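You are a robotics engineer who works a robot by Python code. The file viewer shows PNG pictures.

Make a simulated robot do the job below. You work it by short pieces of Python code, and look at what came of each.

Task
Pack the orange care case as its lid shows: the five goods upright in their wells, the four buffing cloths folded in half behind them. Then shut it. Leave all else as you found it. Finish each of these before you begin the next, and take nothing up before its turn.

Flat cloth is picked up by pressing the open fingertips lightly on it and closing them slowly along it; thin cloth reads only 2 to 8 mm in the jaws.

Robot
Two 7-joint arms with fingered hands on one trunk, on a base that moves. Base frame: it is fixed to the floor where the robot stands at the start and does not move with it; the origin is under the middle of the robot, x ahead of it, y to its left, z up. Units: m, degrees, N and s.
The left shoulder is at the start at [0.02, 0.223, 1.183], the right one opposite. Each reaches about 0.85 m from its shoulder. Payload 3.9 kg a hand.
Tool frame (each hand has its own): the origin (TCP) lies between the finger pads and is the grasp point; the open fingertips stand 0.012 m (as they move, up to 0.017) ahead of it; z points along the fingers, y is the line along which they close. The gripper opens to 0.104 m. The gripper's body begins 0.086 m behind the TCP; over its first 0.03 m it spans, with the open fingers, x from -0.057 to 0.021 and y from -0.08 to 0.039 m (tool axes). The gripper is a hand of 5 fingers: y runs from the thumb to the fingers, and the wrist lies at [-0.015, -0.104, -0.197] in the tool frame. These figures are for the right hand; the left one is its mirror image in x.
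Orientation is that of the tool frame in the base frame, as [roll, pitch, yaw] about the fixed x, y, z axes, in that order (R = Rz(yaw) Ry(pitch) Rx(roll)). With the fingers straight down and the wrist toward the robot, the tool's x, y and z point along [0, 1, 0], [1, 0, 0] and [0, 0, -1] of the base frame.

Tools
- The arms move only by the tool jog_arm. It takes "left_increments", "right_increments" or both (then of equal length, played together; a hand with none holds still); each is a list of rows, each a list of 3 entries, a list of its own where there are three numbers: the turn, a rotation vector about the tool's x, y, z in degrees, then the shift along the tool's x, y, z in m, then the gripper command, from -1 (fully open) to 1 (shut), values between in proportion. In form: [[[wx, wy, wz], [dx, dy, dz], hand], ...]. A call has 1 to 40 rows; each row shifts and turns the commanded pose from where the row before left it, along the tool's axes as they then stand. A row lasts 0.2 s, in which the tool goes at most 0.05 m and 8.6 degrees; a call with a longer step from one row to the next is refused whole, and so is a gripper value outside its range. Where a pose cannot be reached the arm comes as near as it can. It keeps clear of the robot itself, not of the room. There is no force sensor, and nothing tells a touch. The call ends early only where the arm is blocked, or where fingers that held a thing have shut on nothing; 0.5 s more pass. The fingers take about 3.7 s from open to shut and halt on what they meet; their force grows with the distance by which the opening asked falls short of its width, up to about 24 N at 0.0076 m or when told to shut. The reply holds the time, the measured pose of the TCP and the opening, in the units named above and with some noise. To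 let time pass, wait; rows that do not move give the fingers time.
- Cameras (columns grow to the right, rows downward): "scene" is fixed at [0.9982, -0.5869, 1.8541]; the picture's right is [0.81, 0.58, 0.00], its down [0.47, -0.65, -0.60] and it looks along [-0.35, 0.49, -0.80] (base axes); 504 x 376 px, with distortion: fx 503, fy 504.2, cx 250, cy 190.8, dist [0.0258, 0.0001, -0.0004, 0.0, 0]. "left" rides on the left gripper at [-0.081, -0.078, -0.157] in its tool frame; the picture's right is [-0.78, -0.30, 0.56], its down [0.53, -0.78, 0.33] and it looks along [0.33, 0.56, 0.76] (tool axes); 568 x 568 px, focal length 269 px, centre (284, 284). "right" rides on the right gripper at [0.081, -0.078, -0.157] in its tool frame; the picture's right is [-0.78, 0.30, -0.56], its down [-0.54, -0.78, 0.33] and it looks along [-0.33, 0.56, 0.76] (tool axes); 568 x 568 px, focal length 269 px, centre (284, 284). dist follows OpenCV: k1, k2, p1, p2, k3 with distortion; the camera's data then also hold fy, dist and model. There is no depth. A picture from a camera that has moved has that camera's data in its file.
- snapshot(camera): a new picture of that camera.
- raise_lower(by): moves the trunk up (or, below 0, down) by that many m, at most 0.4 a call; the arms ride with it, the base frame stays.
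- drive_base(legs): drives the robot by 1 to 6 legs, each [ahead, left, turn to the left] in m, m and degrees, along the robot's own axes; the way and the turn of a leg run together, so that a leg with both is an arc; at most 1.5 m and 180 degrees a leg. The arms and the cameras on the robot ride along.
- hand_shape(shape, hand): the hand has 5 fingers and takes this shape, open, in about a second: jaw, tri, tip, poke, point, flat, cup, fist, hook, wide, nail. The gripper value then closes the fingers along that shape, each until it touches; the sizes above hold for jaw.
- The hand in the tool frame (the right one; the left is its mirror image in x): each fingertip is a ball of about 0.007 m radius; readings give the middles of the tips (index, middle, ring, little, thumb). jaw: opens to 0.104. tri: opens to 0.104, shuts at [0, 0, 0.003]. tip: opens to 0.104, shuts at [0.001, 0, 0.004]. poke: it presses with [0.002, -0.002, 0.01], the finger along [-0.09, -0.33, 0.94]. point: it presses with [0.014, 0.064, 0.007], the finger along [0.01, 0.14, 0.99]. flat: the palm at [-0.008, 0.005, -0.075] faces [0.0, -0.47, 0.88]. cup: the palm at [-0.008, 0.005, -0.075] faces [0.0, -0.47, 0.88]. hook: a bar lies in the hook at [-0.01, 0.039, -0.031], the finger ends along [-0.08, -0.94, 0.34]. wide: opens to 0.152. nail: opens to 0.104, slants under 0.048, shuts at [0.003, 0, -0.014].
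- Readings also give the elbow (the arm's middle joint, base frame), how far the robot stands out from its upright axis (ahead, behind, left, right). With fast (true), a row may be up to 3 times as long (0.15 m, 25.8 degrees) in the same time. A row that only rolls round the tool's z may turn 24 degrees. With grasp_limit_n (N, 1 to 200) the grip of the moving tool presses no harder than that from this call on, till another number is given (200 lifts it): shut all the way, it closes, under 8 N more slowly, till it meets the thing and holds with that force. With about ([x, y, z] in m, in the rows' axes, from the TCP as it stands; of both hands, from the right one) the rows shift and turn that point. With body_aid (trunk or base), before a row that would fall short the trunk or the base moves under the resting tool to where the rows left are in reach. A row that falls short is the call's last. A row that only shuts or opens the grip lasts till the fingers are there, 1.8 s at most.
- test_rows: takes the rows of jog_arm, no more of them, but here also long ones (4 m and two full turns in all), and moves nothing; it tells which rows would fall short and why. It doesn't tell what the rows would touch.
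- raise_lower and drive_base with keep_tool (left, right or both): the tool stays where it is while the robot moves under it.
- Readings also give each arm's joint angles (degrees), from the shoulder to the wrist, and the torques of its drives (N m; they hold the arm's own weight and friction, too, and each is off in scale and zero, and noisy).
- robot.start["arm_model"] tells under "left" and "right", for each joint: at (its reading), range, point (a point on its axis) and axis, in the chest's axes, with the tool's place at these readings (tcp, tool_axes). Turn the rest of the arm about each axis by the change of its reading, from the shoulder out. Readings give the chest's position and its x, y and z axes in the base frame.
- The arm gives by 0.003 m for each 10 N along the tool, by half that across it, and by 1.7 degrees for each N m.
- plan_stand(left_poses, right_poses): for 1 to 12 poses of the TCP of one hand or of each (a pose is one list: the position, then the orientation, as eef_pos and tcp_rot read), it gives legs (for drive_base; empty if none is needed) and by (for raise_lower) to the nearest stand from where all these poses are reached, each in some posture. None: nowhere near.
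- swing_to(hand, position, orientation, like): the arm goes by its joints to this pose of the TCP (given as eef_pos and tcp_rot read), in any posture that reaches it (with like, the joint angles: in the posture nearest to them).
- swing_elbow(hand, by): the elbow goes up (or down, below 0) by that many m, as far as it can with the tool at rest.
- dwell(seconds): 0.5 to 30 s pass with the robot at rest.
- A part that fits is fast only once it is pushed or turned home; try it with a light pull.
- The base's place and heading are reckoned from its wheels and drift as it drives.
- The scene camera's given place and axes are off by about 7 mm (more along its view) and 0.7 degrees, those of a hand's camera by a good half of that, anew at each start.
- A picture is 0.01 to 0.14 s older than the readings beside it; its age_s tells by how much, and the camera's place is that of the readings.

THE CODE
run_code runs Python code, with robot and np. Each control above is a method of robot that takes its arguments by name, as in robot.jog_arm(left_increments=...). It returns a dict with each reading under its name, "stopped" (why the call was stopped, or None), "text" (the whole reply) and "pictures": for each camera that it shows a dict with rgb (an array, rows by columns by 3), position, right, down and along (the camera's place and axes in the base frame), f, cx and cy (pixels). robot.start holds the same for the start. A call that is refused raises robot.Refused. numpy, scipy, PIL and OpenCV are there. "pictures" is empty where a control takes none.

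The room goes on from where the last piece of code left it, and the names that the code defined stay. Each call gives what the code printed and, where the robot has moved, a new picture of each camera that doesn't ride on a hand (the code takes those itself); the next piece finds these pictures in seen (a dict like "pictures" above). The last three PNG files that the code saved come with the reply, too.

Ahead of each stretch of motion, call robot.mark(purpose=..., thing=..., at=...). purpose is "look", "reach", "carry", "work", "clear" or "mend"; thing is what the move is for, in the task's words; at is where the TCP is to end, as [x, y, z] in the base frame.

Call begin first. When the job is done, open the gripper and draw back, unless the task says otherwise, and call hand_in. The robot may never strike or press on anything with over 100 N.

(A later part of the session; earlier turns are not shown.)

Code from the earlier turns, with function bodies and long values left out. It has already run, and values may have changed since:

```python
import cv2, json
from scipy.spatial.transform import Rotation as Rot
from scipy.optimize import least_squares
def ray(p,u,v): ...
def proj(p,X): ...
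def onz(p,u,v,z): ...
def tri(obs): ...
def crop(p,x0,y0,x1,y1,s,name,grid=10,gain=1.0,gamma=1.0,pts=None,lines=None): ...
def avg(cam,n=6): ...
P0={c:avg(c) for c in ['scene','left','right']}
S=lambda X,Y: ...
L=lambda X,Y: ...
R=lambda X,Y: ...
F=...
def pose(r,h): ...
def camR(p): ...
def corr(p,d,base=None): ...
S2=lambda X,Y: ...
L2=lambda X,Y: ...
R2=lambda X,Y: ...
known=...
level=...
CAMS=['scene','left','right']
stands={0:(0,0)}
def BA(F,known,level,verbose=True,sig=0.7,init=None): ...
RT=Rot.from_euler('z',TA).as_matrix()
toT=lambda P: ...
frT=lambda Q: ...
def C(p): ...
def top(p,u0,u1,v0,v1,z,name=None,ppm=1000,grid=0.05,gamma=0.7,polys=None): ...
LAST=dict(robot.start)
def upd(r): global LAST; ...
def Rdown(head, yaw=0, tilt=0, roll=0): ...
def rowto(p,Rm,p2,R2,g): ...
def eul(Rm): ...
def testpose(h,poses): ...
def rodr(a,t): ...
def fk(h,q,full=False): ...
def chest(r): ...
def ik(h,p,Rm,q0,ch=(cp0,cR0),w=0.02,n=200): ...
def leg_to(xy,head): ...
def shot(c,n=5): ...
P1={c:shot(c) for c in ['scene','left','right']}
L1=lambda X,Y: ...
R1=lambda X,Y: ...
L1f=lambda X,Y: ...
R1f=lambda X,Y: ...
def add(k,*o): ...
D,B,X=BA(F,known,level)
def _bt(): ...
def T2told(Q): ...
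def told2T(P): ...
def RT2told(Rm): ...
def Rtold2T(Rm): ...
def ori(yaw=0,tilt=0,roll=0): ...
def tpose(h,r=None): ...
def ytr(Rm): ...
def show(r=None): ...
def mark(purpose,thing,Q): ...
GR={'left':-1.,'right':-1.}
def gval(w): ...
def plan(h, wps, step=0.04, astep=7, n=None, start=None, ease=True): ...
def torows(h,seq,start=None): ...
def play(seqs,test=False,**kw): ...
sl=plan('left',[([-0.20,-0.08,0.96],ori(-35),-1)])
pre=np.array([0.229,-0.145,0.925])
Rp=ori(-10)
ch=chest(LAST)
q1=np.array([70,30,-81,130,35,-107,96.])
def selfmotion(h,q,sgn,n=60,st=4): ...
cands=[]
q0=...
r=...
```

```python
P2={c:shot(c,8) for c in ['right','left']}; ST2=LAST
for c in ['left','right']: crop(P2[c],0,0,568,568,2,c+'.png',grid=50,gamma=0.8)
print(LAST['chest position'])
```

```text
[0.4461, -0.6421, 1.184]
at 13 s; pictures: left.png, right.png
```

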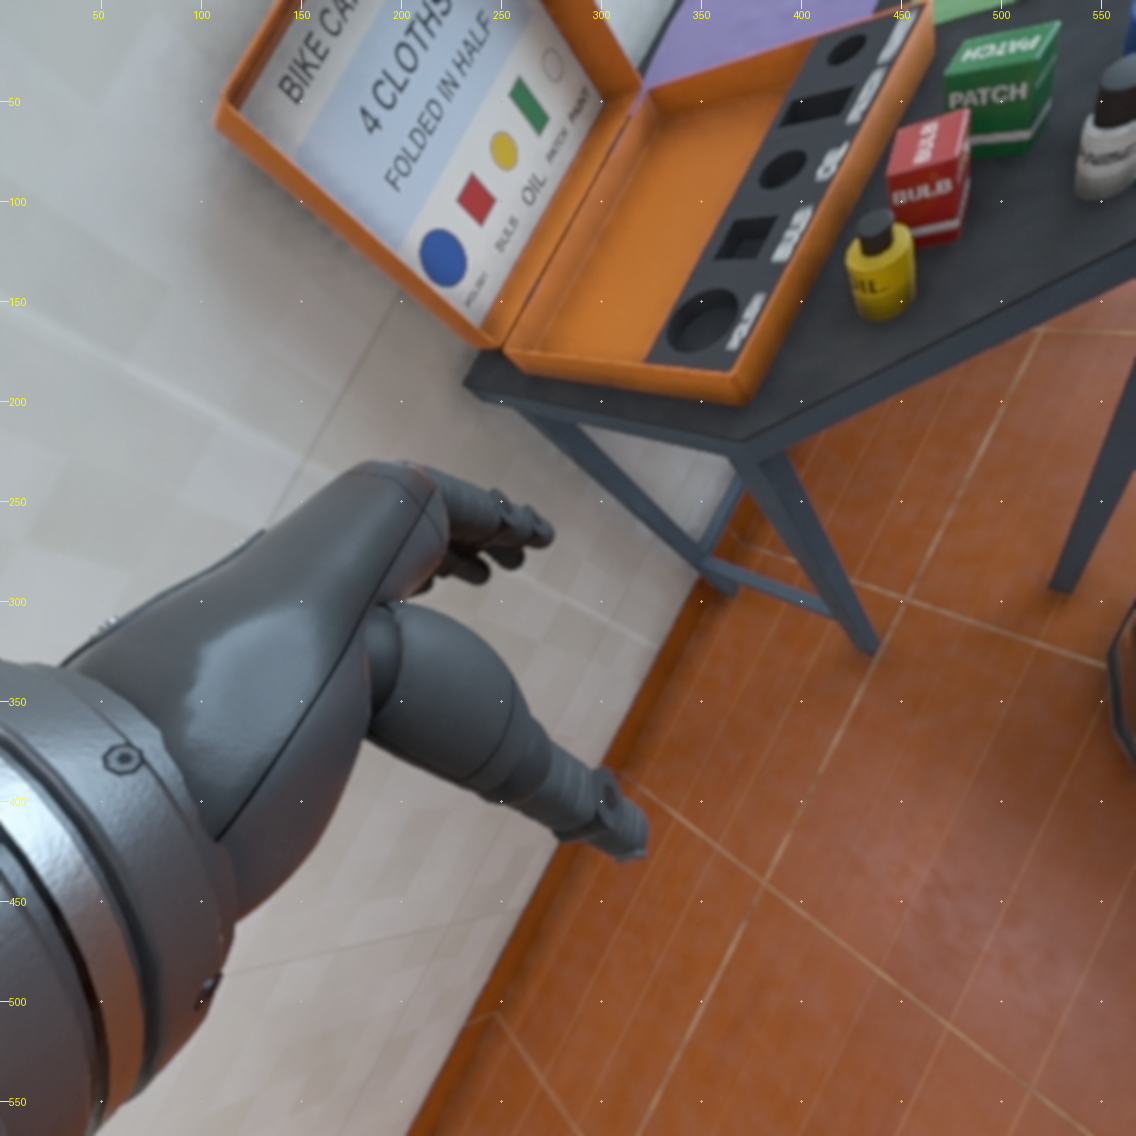

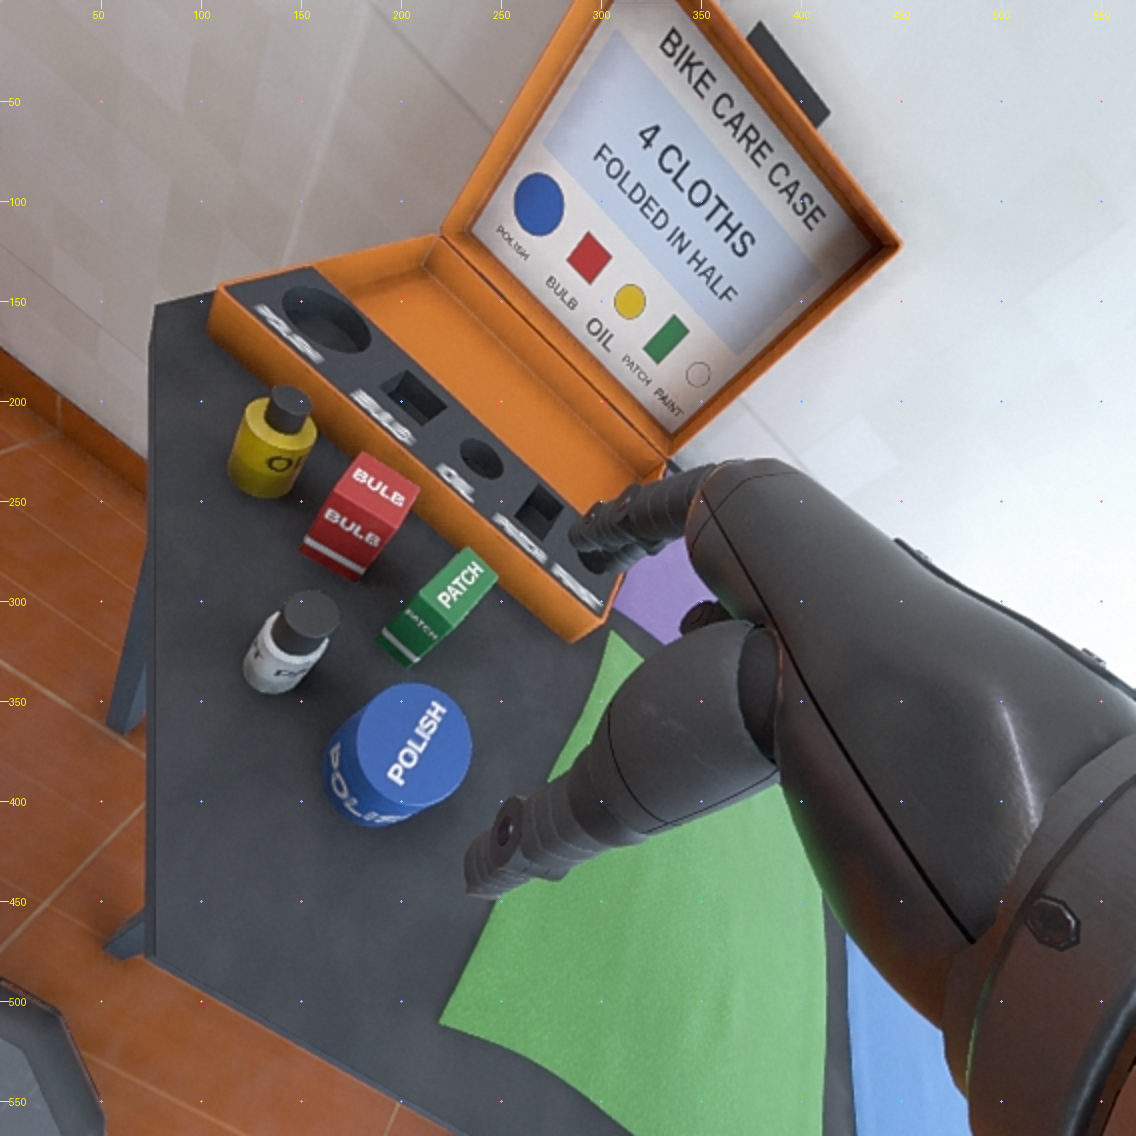

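```python
def circ(c,r,z,n=48):
    t=np.linspace(0,2*np.pi,n+1); return np.stack([c[0]+r*np.cos(t),c[1]+r*np.sin(t),np.full(n+1,z)],1)
def rect(c,a,b,yaw,z):
    Rz=Rot.from_euler('z',yaw,degrees=True).as_matrix()
    return np.array([[-a,-b,0],[a,-b,0],[a,b,0],[-a,b,0],[-a,-b,0]])/2@Rz.T+[c[0],c[1],z]
def pT(p,Q): return proj(C(p),frT(Q))
ZF=0.8353
mod=[circ((.0376,.0449),.0265,ZF),rect((.1065,.0455),.0345,.035,0,ZF),circ((.1642,.045),.0155,ZF),rect((.218,.0452),.0248,.047,0,ZF),circ((.2677,.0449),.012,ZF),
circ((.229,-.1447),.0255,.8442),rect((.1413,-.0582),.034,.034,12,.8566),rect((.2025,-.0704),.0235,.0455,-5,.8558),circ((.0847,-.0552),.008,.8594),circ((.1619,-.1359),.009,.8591)]
crop(P2['right'],90,120,330,300,6,'a.png',gamma=0.6)
crop(P2['right'],100,220,270,430,6,'b.png',gamma=0.6)
crop(P2['right'],90,120,330,430,4,'c.png',gamma=0.6,lines=[pT(P2['right'],m) for m in mod])
```

```text
at 13 s; pictures: a.png, b.png, c.png
```

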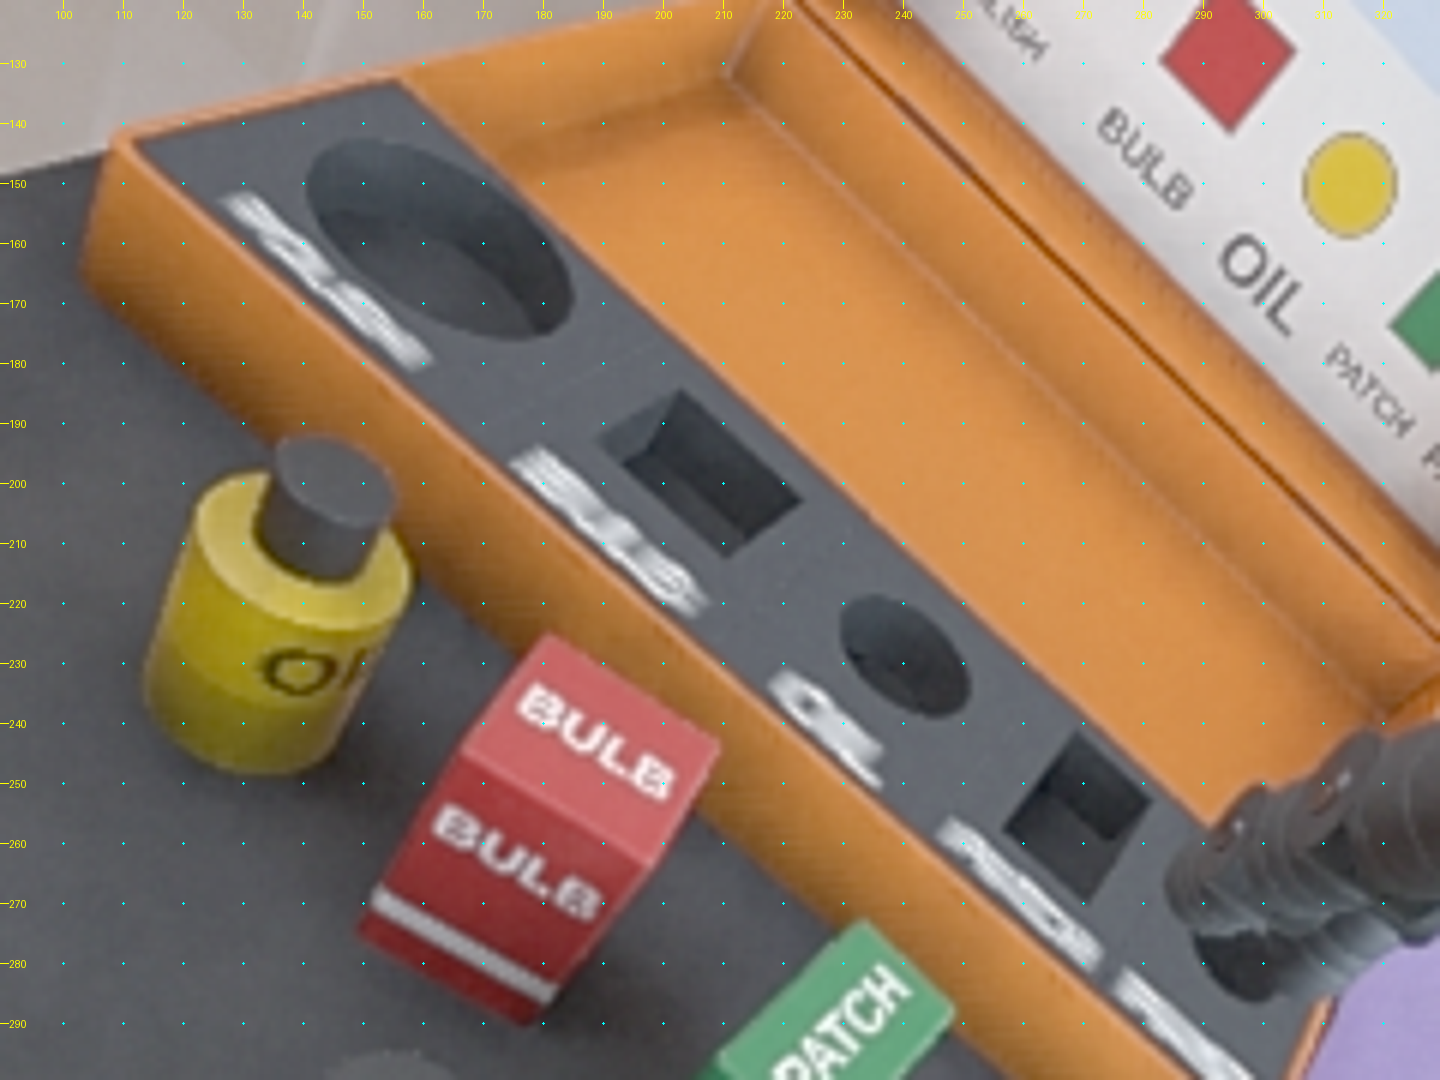

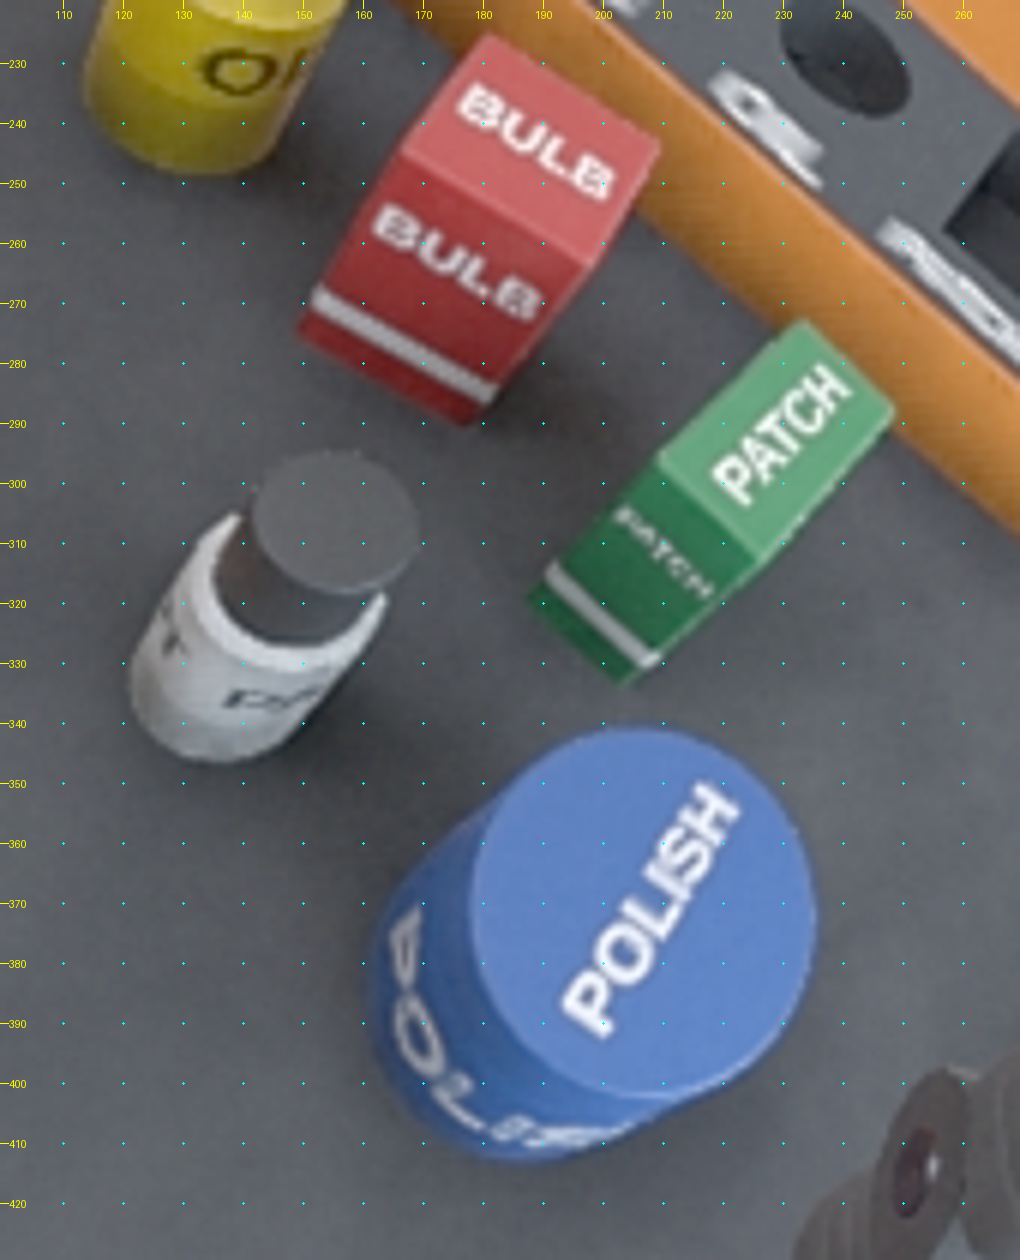

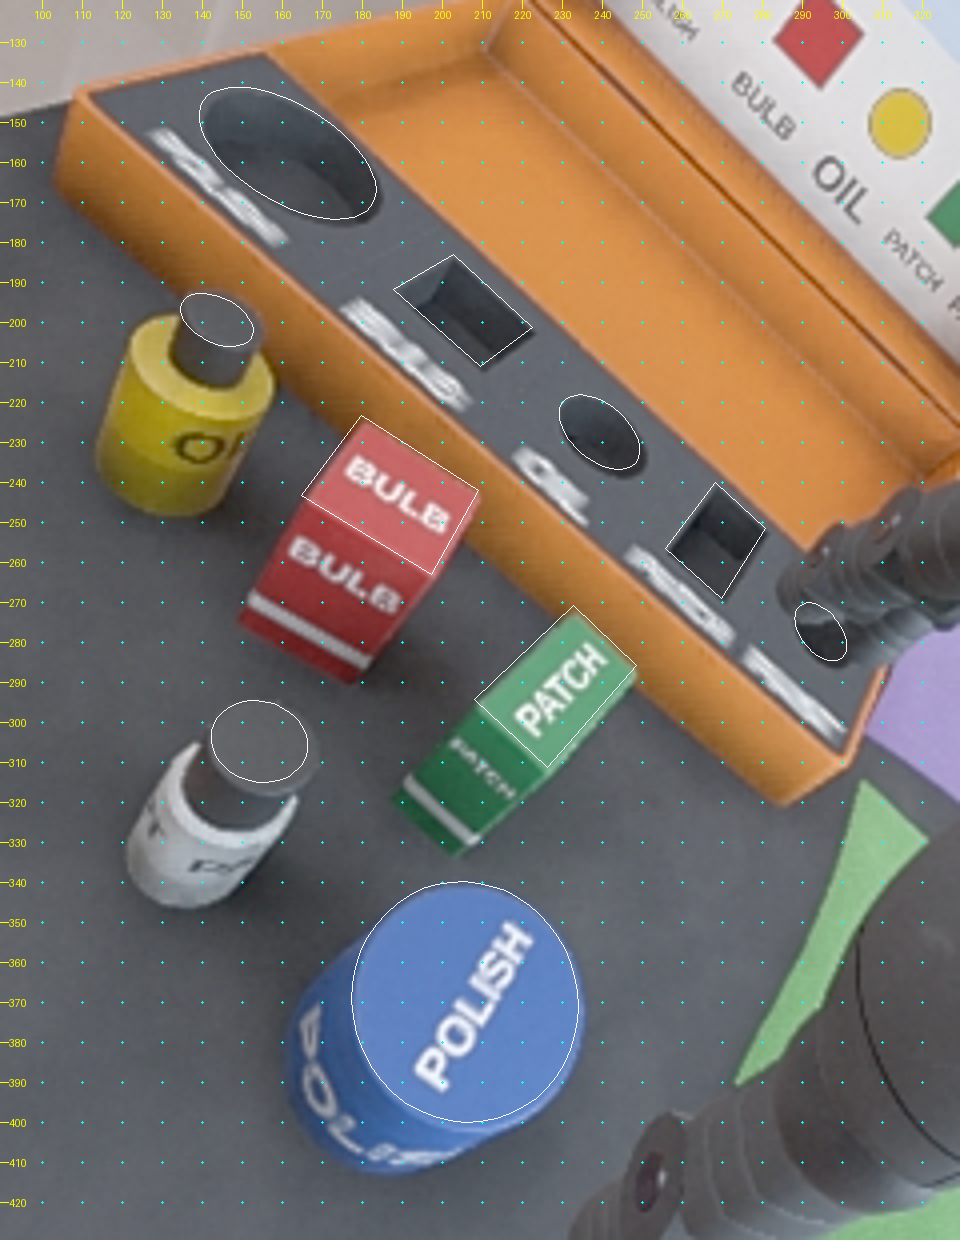

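```python
import time
from scipy.ndimage import map_coordinates, gaussian_filter1d
R2a=lambda X,Y:(P2['right'],90+X/6-.5,120+Y/6-.5)
R2f=lambda X,Y:(P2['right'],X/2-.5,Y/2-.5)
L2f=lambda X,Y:(P2['left'],X/2-.5,Y/2-.5)
add('lid_y',R2a(1350,185),L2f(504,150)); add('lid_r',R2f(589.5,257.5),L2f(476,199)); add('lid_g',R2f(666,339),L2f(529,107))
add('tabcorner',R2f(156,305),L2f(737,440)); add('tabcorner2',R2f(155,954)); add('greenBL',R2f(611,630)); add('greenFL',R2f(439,1022),R1f(84,834)); level[2].append('greenFL')
for k in ['patch2','patch3']: F[k]=[o for o in F[k] if o[0]['cam']!='scene']
M=dict(zf=.8353, polw=[.0376,.0449,.0265], bw=[.1065,.0455,.0345,.035], oilw=[.1642,.045,.0155], pw=[.218,.0452,.0248,.047], paw=[.2677,.0449,.012], cyaw=0.,
 pol=[.229,-.1447,.0258,.8442], bulb=[.1413,-.0582,.034,.034,12.,.8566], patch=[.2025,-.0704,.0235,.0455,-5.,.8558], oil=[.0847,-.0552,.0155,.845,.0085,.8594], paint=[.1619,-.1359,.0125,.843,.0102,.8591],zt=0.8)
def seg(a,b,n=8,m=0.15): 
    t=np.linspace(m,1-m,n)[:,None]; return a+(b-a)*t, np.tile((b-a)/np.linalg.norm(b-a),(n,1))
def cE(c,r,z,n=36):
    t=np.linspace(0,2*np.pi,n,endpoint=False); return np.stack([c[0]+r*np.cos(t),c[1]+r*np.sin(t),np.full(n,z)],1),np.stack([-np.sin(t),np.cos(t),0*t],1)
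def rE(c,a,b,yaw,z,n=8):
    q=rect(c,a,b,yaw,z); o=[seg(q[i],q[i+1],n) for i in range(4)]; return np.vstack([x[0] for x in o]),np.vstack([x[1] for x in o])
def edges(M):
    E={}
    for k in ['polw','oilw','paw']: E[k]=cE(M[k],M[k][2],M['zf'])
    for k in ['bw','pw']: E[k]=rE(M[k],M[k][2],M[k][3],M['cyaw'],M['zf'])
    E['pol']=cE(M['pol'],M['pol'][2],M['pol'][3]); E['pol_b']=cE(M['pol'],M['pol'][2],M['zt'])
    for k in ['bulb','patch']:
        m=M[k]; E[k]=rE(m,m[2],m[3],m[4],m[5]); E[k+'_b']=rE(m,m[2],m[3],m[4],M['zt'])
    for k in ['oil','paint']:
        m=M[k]; E[k]=cE(m,m[2],m[3]); E[k+'_b']=cE(m,m[2],M['zt']); E[k+'_c']=cE(m,m[4],m[5])
    return E
def findedge(img,uv,nrm,w=2.5,thr=3.0):
    s=np.arange(-w-1.5,w+1.51,0.25); tg=np.stack([-nrm[:,1],nrm[:,0]],1)
    prof=0
    for o in (-0.7,0,0.7):
        pts=uv[:,None,:]+o*tg[:,None,:]+s[None,:,None]*nrm[:,None,:]
        prof=prof+np.stack([map_coordinates(img[...,c],[pts[...,1],pts[...,0]],order=3,mode='nearest',prefilter=False) for c in range(3)],-1)/3
    g=np.linalg.norm(np.gradient(prof,0.25,axis=1),axis=2)/np.sqrt(3)
    off=np.zeros(len(uv)); ok=np.zeros(len(uv),bool)
    for i in range(len(uv)):
        gi=g[i]; pk=[j for j in range(6,len(s)-6) if gi[j]>=gi[j-1] and gi[j]>gi[j+1] and gi[j]>thr]
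        if not pk: continue
        j=max(pk,key=lambda j:gi[j]*np.exp(-(s[j]/w)**2))
        a,b,c=gi[j-1:j+2]; off[i]=s[j]+0.25*0.5*(a-c)/(a-2*b+c); ok[i]=True
    H,W=img.shape[:2]; ok&=(uv[:,0]>3)&(uv[:,0]<W-4)&(uv[:,1]>3)&(uv[:,1]<H-4)
    return off,ok
def measure(q,img,Q,Tn,w=2.5,thr=3.0):
    uv=proj(q,frT(Q)); t=proj(q,frT(Q+1e-4*Tn))-uv; t/=np.linalg.norm(t,axis=1)[:,None]; nrm=np.stack([t[:,1],-t[:,0]],1)
    off,ok=findedge(img,uv,nrm,w,thr); return uv+off[:,None]*nrm,nrm,ok
def facing(q,Q,Tn):
    out=np.stack([Tn[:,1],-Tn[:,0],0*Tn[:,0]],1); v=toT(q['position'])-Q; v[:,2]=0; v/=np.linalg.norm(v,axis=1)[:,None]
    return (out*v).sum(1)>0.25
W5=['polw','bw','oilw','pw','paw']
VIEWS=[(P0['scene'],W5+['pol','bulb','patch','pol_b']),(P0['left'],W5),(P0['right'],W5+['pol','bulb','patch','oil','oil_b','oil_c','paint_c','paint_b','bulb_b','patch_b']),
(P1['left'],W5+['bulb','oil','oil_c']),(P1['right'],['oilw','pw','paw','bw','patch','patch_b','pol']),
(P2['right'],['polw','bw','oilw','pw','pol','pol_b','bulb','bulb_b','patch','patch_b','oil','oil_b','oil_c','paint','paint_b','paint_c']),(P2['left'],W5+['bulb','patch','oil_b','paint_b'])]
def flat(M): return np.concatenate([np.atleast_1d(M[k]) for k in M])
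def unflat(x,M0):
    o=0;M={}
    for k in M0:
        n=np.size(M0[k]); M[k]=x[o:o+n] if n>1 else x[o]; o+=n
    return M
PO={}
def Cq(p,D_,B_,po=None):
    b=(B_[p['stand']],stands[p['stand']]) if p['cam']!='scene' and p['stand']!=0 else None
    return corr(p,D_[p['cam']]+(0 if po is None else po),b)
def fullBA(VIEWS,its=3):
    global D,B,M,X
    ks=list(F); pics=[p for p,_ in VIEWS if p['cam']!='scene']; sts=[s for s in stands if s]
    byp={}
    for i,k in enumerate(ks):
        for p,u,v in F[k]: byp.setdefault(id(p),[p,[],[]]); byp[id(p)][1].append(i); byp[id(p)][2].append((u,v))
    for it in range(its):
        E=edges(M); obs=[]
        for p,names in VIEWS:
            q=Cq(p,D,B,PO.get(id(p))); img=p['rgb'].astype(float)
            for nme in names:
                m,nr,ok=measure(q,img,*E[nme],w=2.5 if it==0 else 1.5,thr=2.0)
                if nme.endswith('_b') : ok&=facing(q,*E[nme])
                obs.append((p,nme,ok,m[ok],nr[ok]))
        nM=len(flat(M)); x0=np.concatenate([D[c] for c in CAMS]+[B[s] for s in sts]+[PO.get(id(p),np.zeros(6)) for p in pics]+[flat(M)]+[X[k] if k in X else tri([(C(p),u,v) for p,u,v in F[k]])[0] for k in ks])
        def un(x):
            D_={c:x[6*i:6*i+6] for i,c in enumerate(CAMS)}; o=18
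            B_={s:x[o+3*i:o+3*i+3] for i,s in enumerate(sts)}; o+=3*len(sts)
            PO_={id(p):x[o+6*i:o+6*i+6] for i,p in enumerate(pics)}; o+=6*len(pics)
            return D_,B_,PO_,unflat(x[o:o+nM],M),x[o+nM:].reshape(-1,3)
        def res(x,detail=False):
            D_,B_,PO_,M_,X_=un(x); E=edges(M_); qs={}
            def gq(p):
                if id(p) not in qs: qs[id(p)]=Cq(p,D_,B_,PO_.get(id(p)))
                return qs[id(p)]
            r=[]
            for p,nme,ok,m,nr in obs:
                if ok.sum(): r.append(((proj(gq(p),frT(E[nme][0][ok])).reshape(-1,2)-m)*nr).sum(1)/(0.4 if p['cam']=='right' else 0.7))
            for p,idx,uv in byp.values(): r.append((proj(gq(p),X_[idx])-np.array(uv)).ravel()/0.7)
            for p,u,v,Y in known: r.append((proj(corr(p,D_[p['cam']]),Y)-[u,v])/(1.0 if p['cam']=='scene' else 2.5))
            for g in level:
                z=np.array([X_[ks.index(k)][2] for k in g]); r.append((z-z.mean())/0.001)
                if g is level[2]: r.append([(z.mean()-0.0003-M_['zt'])/0.0005])
            for c in CAMS:
                f=1 if c=='scene' else 0.7; r+= [D_[c][:3]/(0.007*f),D_[c][3:]/np.radians(0.7*f)]
            for v in PO_.values(): r+=[v[:3]/0.0005,v[3:]/np.radians(0.08)]
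            return np.concatenate(r)
        x=x0.copy()
        for gn in range(3):
            r0=res(x); 
            if gn==0: J=np.stack([(res(x+1e-6*np.eye(len(x))[i])-r0)/1e-6 for i in range(len(x))],1)
            for irls in range(3):
                rr=r0 if irls==0 else r0+J@dx
                w=1/np.sqrt(1+(rr/1.5)**2); w[-(18+6*len(pics)):]=1
                dx=-np.linalg.lstsq(J*w[:,None],r0*w,rcond=None)[0]
            x+=dx
        D,B,PO_,M,X_=un(x); PO.update(PO_); X={k:X_[i] for i,k in enumerate(ks)}
        print('rms',np.median(np.abs(res(x))))
t0=time.time(); fullBA(VIEWS); print(time.time()-t0)
for c in CAMS: print(c,D[c][:3]*1000,np.degrees(D[c][3:]))
print(B)
for k in M: print(k,M[k])
for p,_ in VIEWS[1:]: print(p['cam'],PO[id(p)][:3]*1000,np.degrees(PO[id(p)][3:]))
def C(p): return Cq(p,D,B,PO.get(id(p)))
E=edges(M)
crop(P2['right'],90,120,330,430,4,'c.png',gamma=0.6,lines=[pT(P2['right'],E[k][0]) for k in E])
```

```text
rms 0.25469147566652717
rms 0.2372179291021402
rms 0.23717505949094114
2.8620457649230957
scene [-3.3625  1.1296  8.923 ] [ 0.0299 -0.8031  0.8633]
left [ 2.369   1.3177 -5.2033] [-0.0773  0.0505 -0.213 ]
right [ 2.0255 -0.306   7.0748] [-0.1065  0.1079 -0.1893]
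{1: array([ 0.0044,  0.0024, -0.0132])}
zf 0.8358225960339387
polw [0.0384 0.0448 0.0268]
bw [0.1066 0.0449 0.0355 0.0355]
oilw [0.165  0.0446 0.0167]
pw [0.2182 0.0447 0.0256 0.0474]
paw [0.268  0.0445 0.0131]
cyaw -0.05677655497714329
pol [ 0.2292 -0.1457  0.0258  0.8459]
bulb [ 0.1416 -0.0591  0.0344  0.0345 11.8858  0.8577]
patch [ 0.2029 -0.0711  0.0244  0.0459 -5.0403  0.8558]
oil [ 0.085  -0.0551  0.0162  0.8443  0.0088  0.8614]
paint [ 0.1625 -0.1365  0.0123  0.8456  0.0103  0.8602]
zt 0.8022260679084087
left [-0.0739  0.1806 -0.2799] [ 0.0525 -0.0148 -0.017 ]
right [0.1093 0.0851 0.1637] [-0.0305  0.0533 -0.0172]
left [ 0.0986 -0.1628  0.1631] [ 0.0072 -0.0097  0.0161]
right [ 0.2325  0.3308 -0.2156] [-0.0841 -0.0063  0.0098]
right [-0.3232 -0.3844  0.0339] [ 0.1089 -0.0408  0.0053]
left [ 0.05   -0.0742 -0.0169] [-0.0532  0.0281 -0.0061]
at 13 s; pictures: c.png
```

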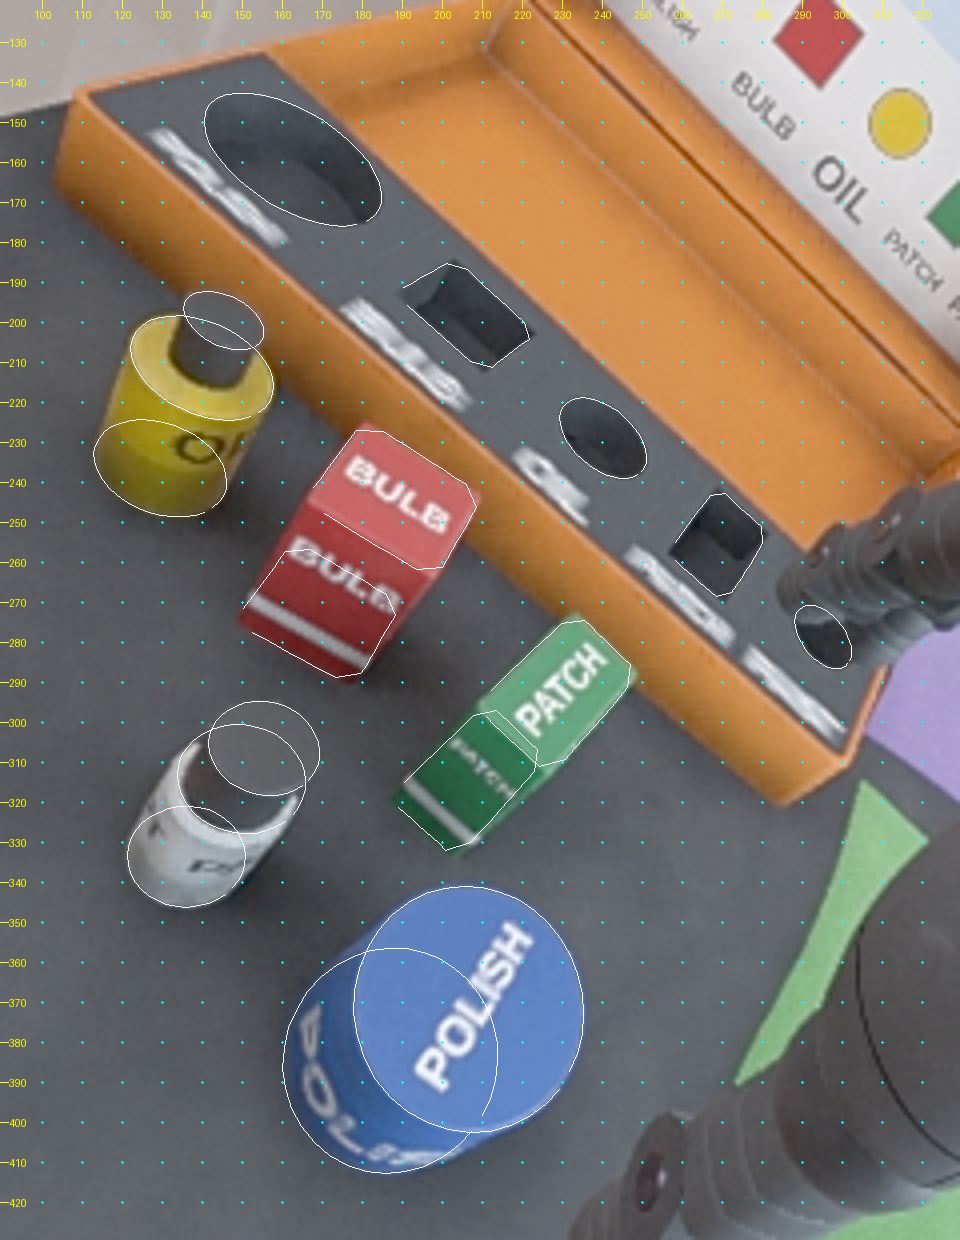

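```python
# well depth
q=C(P2['right'])
for c,uv in [((.1066-.01775,.0449+.01775),R2a(648,445)[1:]),((.2182-.0128,.0447+.0237),R2a(1063,790)[1:])]:
    zs=np.linspace(0.80,0.835,141); e=np.linalg.norm(pT(P2['right'],np.array([[c[0],c[1],z] for z in zs]))-uv,axis=1); print('floor',zs[e.argmin()],e.min())
c=M['pol']; g=gval(0.068)
s=plan('right',[([c[0],c[1],0.875],ori(-8),g),([c[0],c[1],0.8395],ori(-8),g)],step=0.014,astep=4)
print(len(s),play({'right':s},test=True))
mark('reach','polish tin',s[-1][0])
r=play({'right':s}); show(); print(r['right_fingertips'])
Pa=shot('right',6); crop(Pa,150,220,400,470,4,'a.png',gamma=0.7,lines=[pT(Pa,E[k][0]) for k in ['pol','pol_b','patch']])
```

```text
floor 0.81725 0.04130189158528438
floor 0.82 5.480830422596461
10 every row is in reach
right fingertips at the last pose, as now bent (base frame): [[0.676, -0.239, 0.836], [0.691, -0.246, 0.835], [0.675, -0.312, 0.894], [0.684, -0.319, 0.9], [0.628, -0.347, 0.837]]
left [-0.2006 -0.0802  0.9599] ytr [-34.96   0.2   -0.2 ] gap 0.1036 q [20.0, 52.8, 4.6, 109.7, 71.2, -87.1, -15.0]
right [ 0.2297 -0.1459  0.8388] ytr [-7.96  0.1   0.  ] gap 0.0683 q [69.6, 30.8, -98.1, 124.5, 27.0, -93.8, 102.9]
t 15.1 stopped None {"right joints allow a turn about the tool's z of": [70.0, -80.0]}
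[[0.0094, 0.042, 0.0037], [-0.0089, 0.0396, 0.0042], [-0.0248, -0.0074, -0.0565], [-0.0371, -0.0081, -0.062], [0.0005, -0.0387, 0.0023]]
at 15 s; pictures: scene, a.png
```

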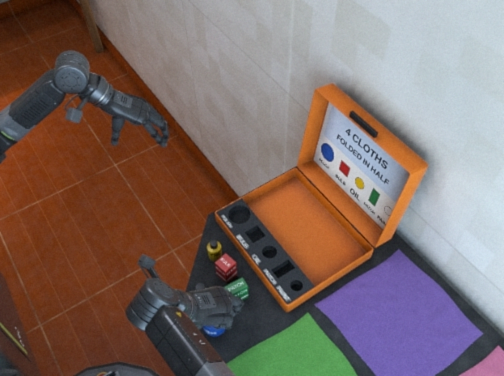

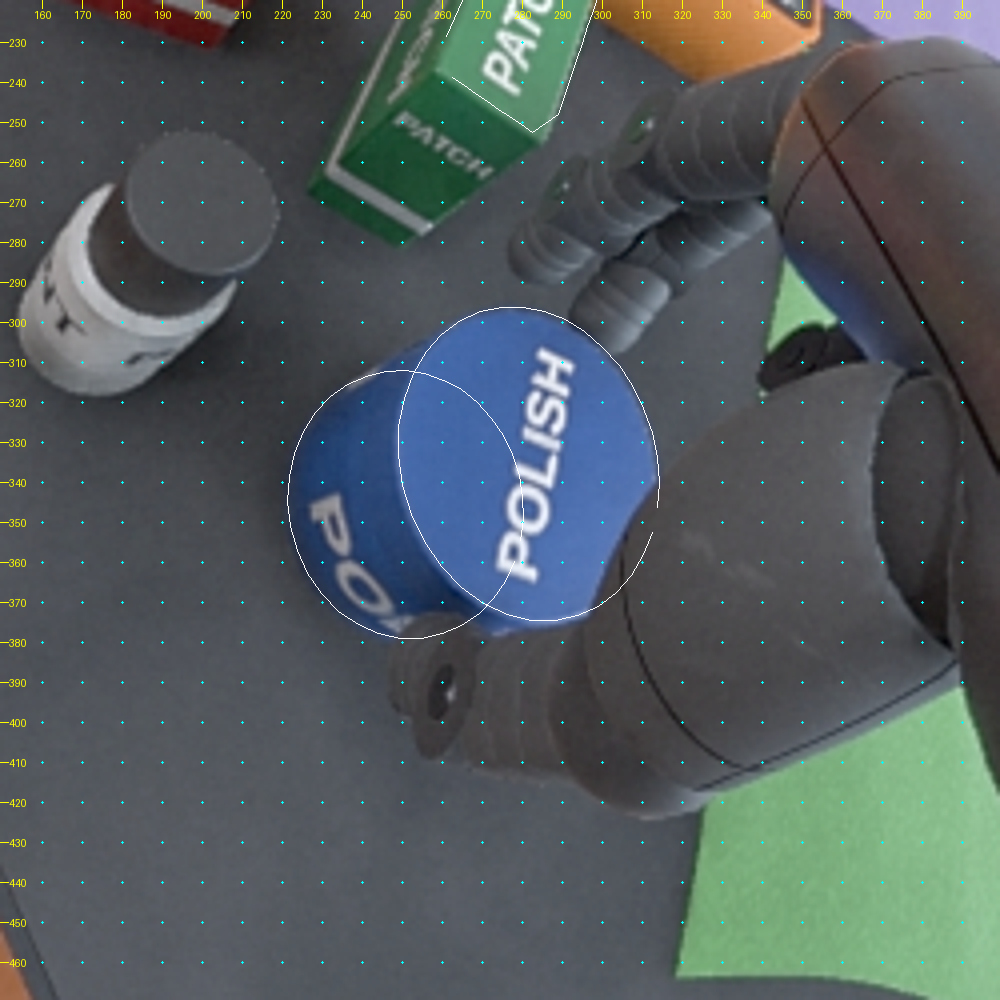

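```python
def grip(h,g,n=1,**kw):
    r=upd(robot.jog_arm(**{h+'_increments':[[[0,0,0],[0,0,0],float(g)]]*n},**kw)); GR[h]=g; return r
r=grip('right',1,grasp_limit_n=10); show(); print(r['right_fingertips'])
Pb=shot('right',6); crop(Pb,150,220,400,470,4,'a.png',gamma=0.7,lines=[pT(Pb,E[k][0]) for k in ['pol','pol_b','patch']])
```

```text
left [-0.2006 -0.0802  0.9599] ytr [-34.96   0.2   -0.2 ] gap 0.1036 q [20.0, 52.8, 4.6, 109.7, 71.2, -87.1, -15.0]
right [ 0.2297 -0.1459  0.8391] ytr [-7.96  0.1   0.  ] gap 0.0434 q [69.7, 30.8, -98.0, 124.5, 27.0, -93.8, 102.9]
t 17.3 stopped None {"right joints allow a turn about the tool's z of": [70.0, -80.0]}
[[0.009, 0.028, 0.0042], [-0.0099, 0.028, 0.0041], [-0.0249, -0.006, -0.0607], [-0.0357, -0.0076, -0.0663], [-0.0005, -0.0323, 0.0026]]
at 17 s; pictures: scene, a.png
```

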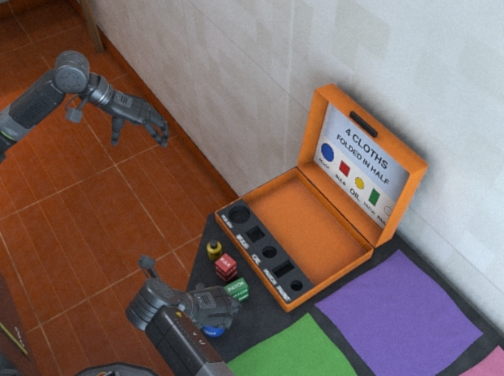

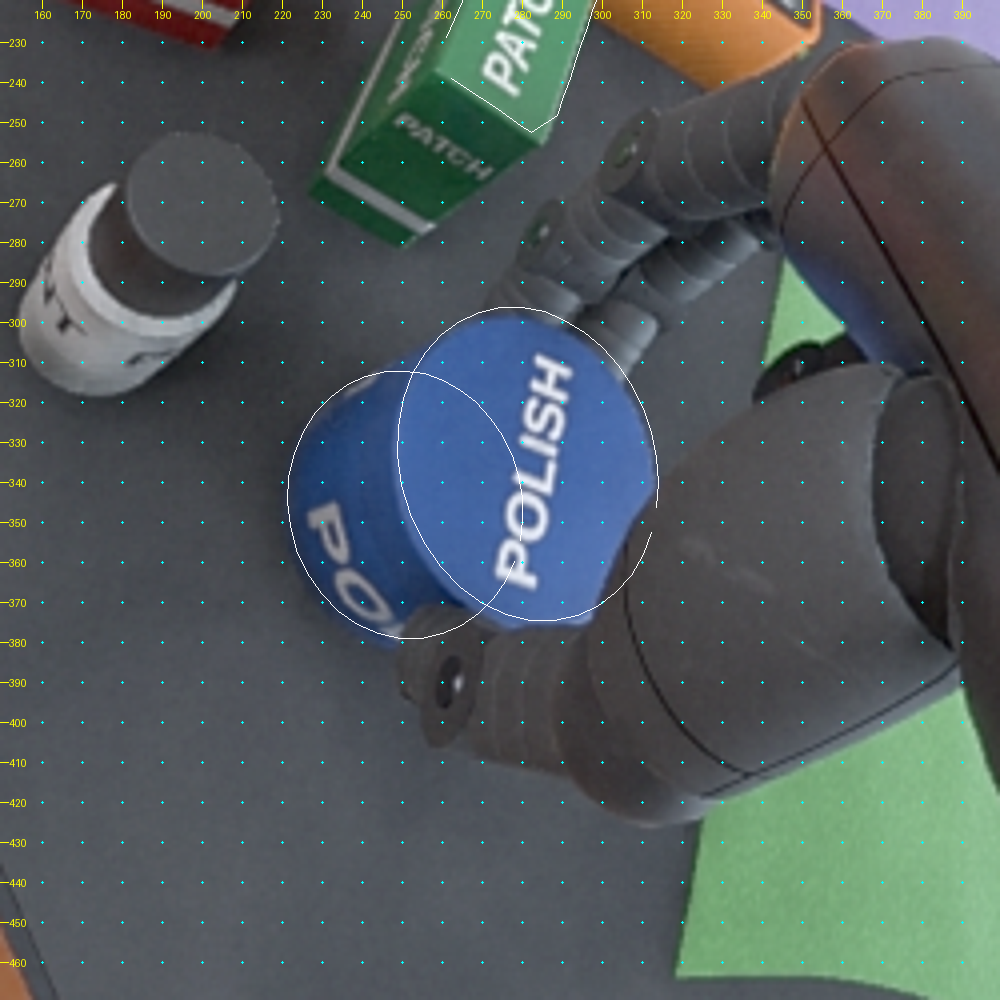

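```python
ZT=0.8015
def objE(k):
    m=M[k]; z=lambda v:v-ZT; o=(0,0)
    if k=='pol': return {'top':cE(o,m[2],z(m[3]),72),'bot':cE(o,m[2],0,72)}
    if k in('bulb','patch'):
        q=rect(o,m[2],m[3],0,0); V=[seg(q[i],q[i]+[0,0,z(m[5])],12,0.08) for i in range(4)]
        return {'top':rE(o,m[2],m[3],0,z(m[5]),14),'bot':rE(o,m[2],m[3],0,0,14),'vert':(np.vstack([v[0] for v in V]),np.vstack([v[1] for v in V]))}
    return {'top':cE(o,m[2],z(m[3]),48),'bot':cE(o,m[2],0,48),'cap':cE(o,m[4],z(m[5]),36)}
def fitobj(p,k,pos,Ro,sp=(0.003,0.003,0.0004),sr=(2,2,2),ws=(4,2.5,1.5,1.2),mask=None):
    q=C(p); img=p['rgb'].astype(float); OE=objE(k); x=np.zeros(6)
    def ps(x): return pos+x[:3],Rot.from_rotvec(x[3:]).as_matrix()@Ro
    for w in ws:
        P_,R_=ps(x); ob=[]
        EE=dict(OE)
        if k in('pol','oil','paint'):
            v=R_.T@(toT(q['position'])-P_); a=np.arctan2(v[1],v[0]); r_=M[k][2]; d=np.arccos(r_/np.hypot(v[0],v[1])); V=[]
            for sg in(-1,1):
                b=np.array([r_*np.cos(a+sg*d),r_*np.sin(a+sg*d),0]); V.append(seg(b,b+[0,0,M[k][3]-ZT],14,0.08))
            EE['sil']=(np.vstack([v[0] for v in V]),np.vstack([v[1] for v in V]))
        for nme,(Q,Tn) in EE.items():
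            Qw,Tw=Q@R_.T+P_,Tn@R_.T; m,nr,ok=measure(q,img,Qw,Tw,w,2.0)
            if nme=='bot': ok&=facing(q,Qw,Tw)
            if nme=='vert':
                dd=np.linalg.norm((Qw-toT(q['position']))[:,:2],axis=1).reshape(4,-1).mean(1); ok&=np.repeat(dd<dd.max(),12)
            if mask is not None: ok&=mask(m)
            ob.append((Q[ok],m[ok],nr[ok]))
        Qa,ma,na=[np.vstack([o[i] for o in ob]) for i in range(3)]
        def res(x):
            P_,R_=ps(x); e=((proj(q,frT(Qa@R_.T+P_))-ma)*na).sum(1)/0.5
            e=np.sign(e)*np.sqrt(np.log1p((e/(w/1.5))**2))*(w/1.5)*0.6
            return np.r_[e,x[:3]/sp,np.degrees(x[3:])/sr]
        x=least_squares(res,x,x_scale=[1e-3]*3+[1e-2]*3).x
    return (*ps(x),ma)
def fitcam(p,names,ws=(2.5,1.5,1.2),excl=None,sp=0.0008,sr=0.12):
    img=p['rgb'].astype(float); E=edges(M); x=np.zeros(6)
    for w in ws:
        q=Cq(p,D,B,x); ob=[]
        for nme in names:
            Q,Tn=E[nme]; m,nr,ok=measure(q,img,Q,Tn,w,2.0)
            if nme.endswith('_b'): ok&=facing(q,Q,Tn)
            if excl is not None: ok&=np.array([cv2.pointPolygonTest(excl,(float(a),float(b)),True)<-2 for a,b in m])
            ob.append((Q[ok],m[ok],nr[ok]))
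        Qa,ma,na=[np.vstack([o[i] for o in ob]) for i in range(3)]
        def res(x):
            e=((proj(Cq(p,D,B,x),frT(Qa))-ma)*na).sum(1)/0.5
            e=np.sign(e)*np.sqrt(np.log1p((e/(w/1.5))**2))*(w/1.5)*0.6
            return np.r_[e,x[:3]/sp,np.degrees(x[3:])/sr]
        x=least_squares(res,x,x_scale=[1e-3]*3+[1e-2]*3).x
    PO[id(p)]=x; KEEP.append(p); return x,ma
KEEP=[]
def camT(p,po=True):
    q=C(p) if po else Cq(p,D,B); return toT(q['position']),RT.T@camR(q)
def objlines(p,k,P_,R_): return [pT(p,np.vstack([Q,Q[:1]])@R_.T+P_) for n,(Q,Tn) in objE(k).items() if n!='vert']
def hull(p,k,P_,R_): return cv2.convexHull(np.vstack(objlines(p,k,P_,R_)).astype(np.float32))
def tiltof(R_): return np.round(np.degrees([R_[0,2],R_[1,2],np.arctan2(R_[1,0],R_[0,0])]),2)
x,_=fitcam(Pb,['patch','patch_b','paint_c','paint_b','bulb','bulb_b','oil','oil_b','bw','oilw','pw']); print(x[:3]*1000,np.degrees(x[3:]))
P_,R_,ma=fitobj(Pb,'pol',np.array([*M['pol'][:2],ZT]),np.eye(3),sr=(0.3,0.3,0.01)); print(P_,tiltof(R_))
c_,Rc_=camT(Pb); INH=(Rc_.T@(P_-c_),Rc_.T@R_)
tp,tR=tpose('right'); off=tR.T@(P_-tp); print('in tool',off)
Rw=ori(5); w=np.array([M['polw'][0],M['polw'][1],0.841])-Rw@off
s=plan('right',[(tp+[0,0,0.05],tR,1),(tp+[-0.02,0.02,0.08],ori(-6),1),(w+[0.02,-0.02,0.04],ori(4),1),(w+[0,0,0.02],Rw,1),(w,Rw,1)],step=0.035)
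print(len(s),play({'right':s},test=True))
mark('carry','polish tin',w)
r=play({'right':s}); show()
Pc=shot('right',8); crop(Pc,150,220,400,470,4,'a.png',gamma=0.7,lines=[pT(Pc,E[k][0]) for k in W5])
```

```text
[ 0.5444 -0.2029 -0.3947] [ 0.1496 -0.0344  0.0397]
[ 0.2294 -0.1467  0.8013] [-0.03 -0.04 -0.  ]
in tool [ 0.0002 -0.0009  0.0378]
13 every row is in reach
right fingertips at the last pose, as now bent (base frame): [[0.539, -0.02, 0.874], [0.557, -0.024, 0.874], [0.563, -0.062, 0.94], [0.574, -0.066, 0.945], [0.533, -0.08, 0.876]]
left [-0.2008 -0.0799  0.9597] ytr [-34.96   0.2   -0.2 ] gap 0.1036 q [20.1, 52.8, 4.5, 109.9, 71.1, -87.2, -14.8]
right [0.0388 0.0465 0.879 ] ytr [ 4.94 -0.2  -0.1 ] gap 0.0434 q [78.7, -5.1, -90.1, 62.7, 43.4, -69.3, 69.8]
t 21.1 stopped None {"right joints allow a turn about the tool's z of": [40.0, -80.0]}
at 21 s; pictures: scene, a.png
```

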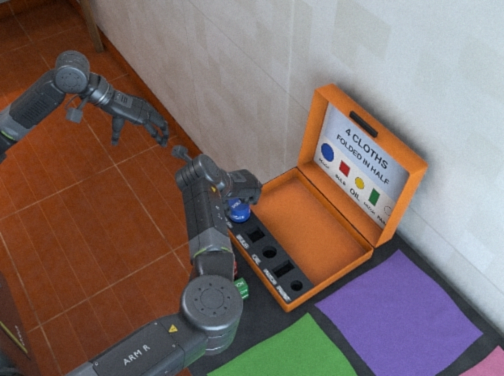

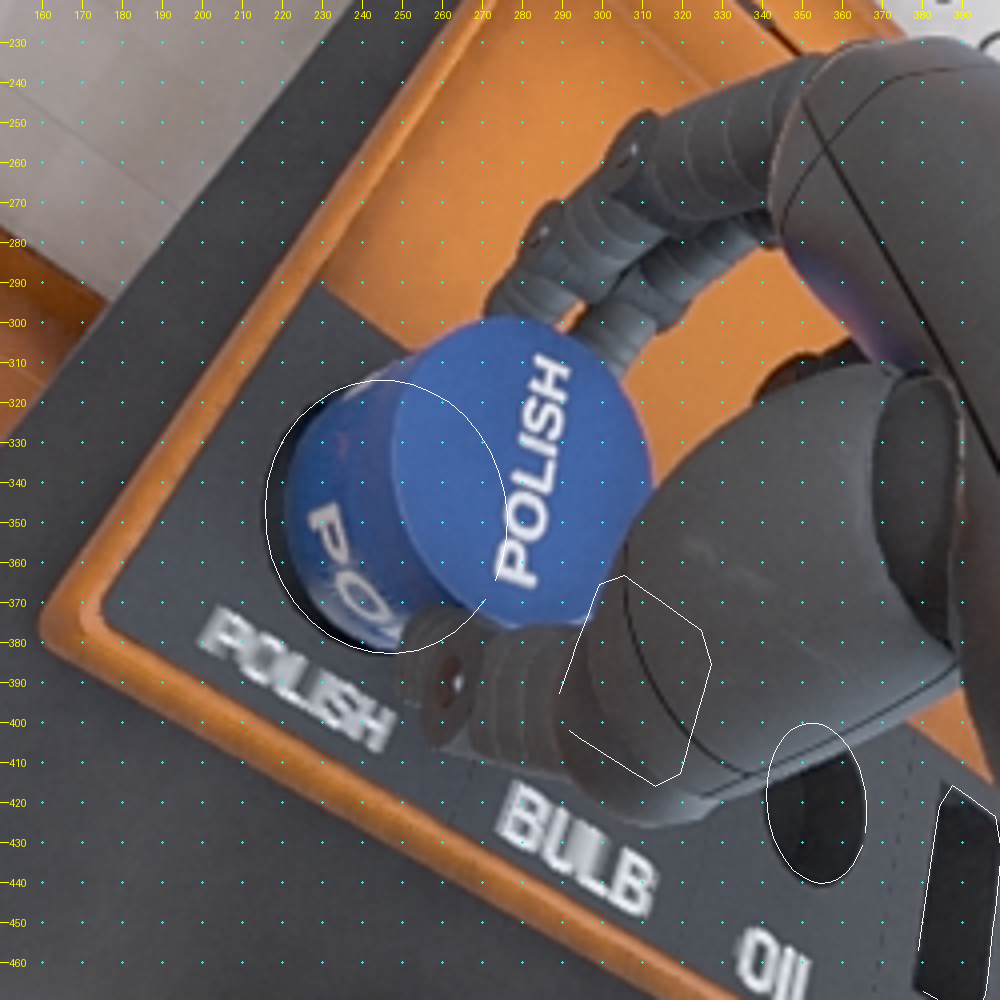

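```python
HANDP=np.array([(244,385),(250,352),(290,345),(268,305),(283,266),(308,243),(350,228),(385,224),(568,340),(568,568),(480,568),(400,445),(386,396),(325,422),(312,430),(256,411)],np.float32)
def fitcam(p,names,ws=(2.5,1.5,1.2),excl=(),sp=0.0008,sr=0.12):
    img=p['rgb'].astype(float); E=edges(M); x=np.zeros(6)
    for w in ws:
        q=Cq(p,D,B,x); ob=[]
        for nme in names:
            Q,Tn=E[nme]; m,nr,ok=measure(q,img,Q,Tn,w,2.0)
            if nme.endswith('_b'): ok&=facing(q,Q,Tn)
            for ex in excl: ok&=np.array([cv2.pointPolygonTest(ex,(float(a),float(b)),True)<-1.5 for a,b in m])
            ob.append((Q[ok],m[ok],nr[ok]))
        Qa,ma,na=[np.vstack([o[i] for o in ob]) for i in range(3)]
        def res(x):
            e=((proj(Cq(p,D,B,x),frT(Qa))-ma)*na).sum(1)/0.5
            e=np.sign(e)*np.sqrt(np.log1p((e/(w/1.5))**2))*(w/1.5)*0.6
            return np.r_[e,x[:3]/sp,np.degrees(x[3:])/sr]
        x=least_squares(res,x,x_scale=[1e-3]*3+[1e-2]*3).x
    PO[id(p)]=x; KEEP.append(p); return x,ma
WELL={'pol':'polw','bulb':'bw','oil':'oilw','patch':'pw','paint':'paw'}
def over(p,k,names=W5,sr=(1.5,1.5,1.5)):
    c_,Rc_=camT(p,False); PO.pop(id(p),None); P_,R_=c_+Rc_@INH[0],Rc_@INH[1]
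    x,mc=fitcam(p,names,excl=[HANDP,hull(p,k,P_,R_)]); print('cam',x[:3]*1000,np.degrees(x[3:]),len(mc))
    c_,Rc_=camT(p); P_,R_=c_+Rc_@INH[0],Rc_@INH[1]; w=np.array(M[WELL[k]][:2])
    print('rigid: bottom',P_,'off mm',(P_[:2]-w)*1000,'tilt',tiltof(R_))
    P2_,R2_,ma=fitobj(p,k,P_,R_,sp=(0.001,0.001,0.0003),sr=sr,ws=(2.5,1.5,1.2))
    print('fitted: bottom',P2_,'off mm',(P2_[:2]-w)*1000,'tilt',tiltof(R2_))
    E=edges(M); crop(p,190,260,350,420,7,'a.png',gamma=0.6,lines=[pT(p,E[n][0]) for n in names]+objlines(p,k,P2_,R2_))
    return P2_,R2_
P_,R_=over(Pc,'pol',sr=(1,1,0.01))
```

```text
cam [ 0.419  -0.0709  0.4562] [ 0.0711  0.0038 -0.0832] 72
rigid: bottom [0.0393 0.0456 0.8407] off mm [0.9459 0.8106] tilt [-0.23  0.36 12.95]
fitted: bottom [0.0395 0.0454 0.8406] off mm [1.1293 0.6145] tilt [-0.7   0.55 12.95]
at 21 s; pictures: a.png
```

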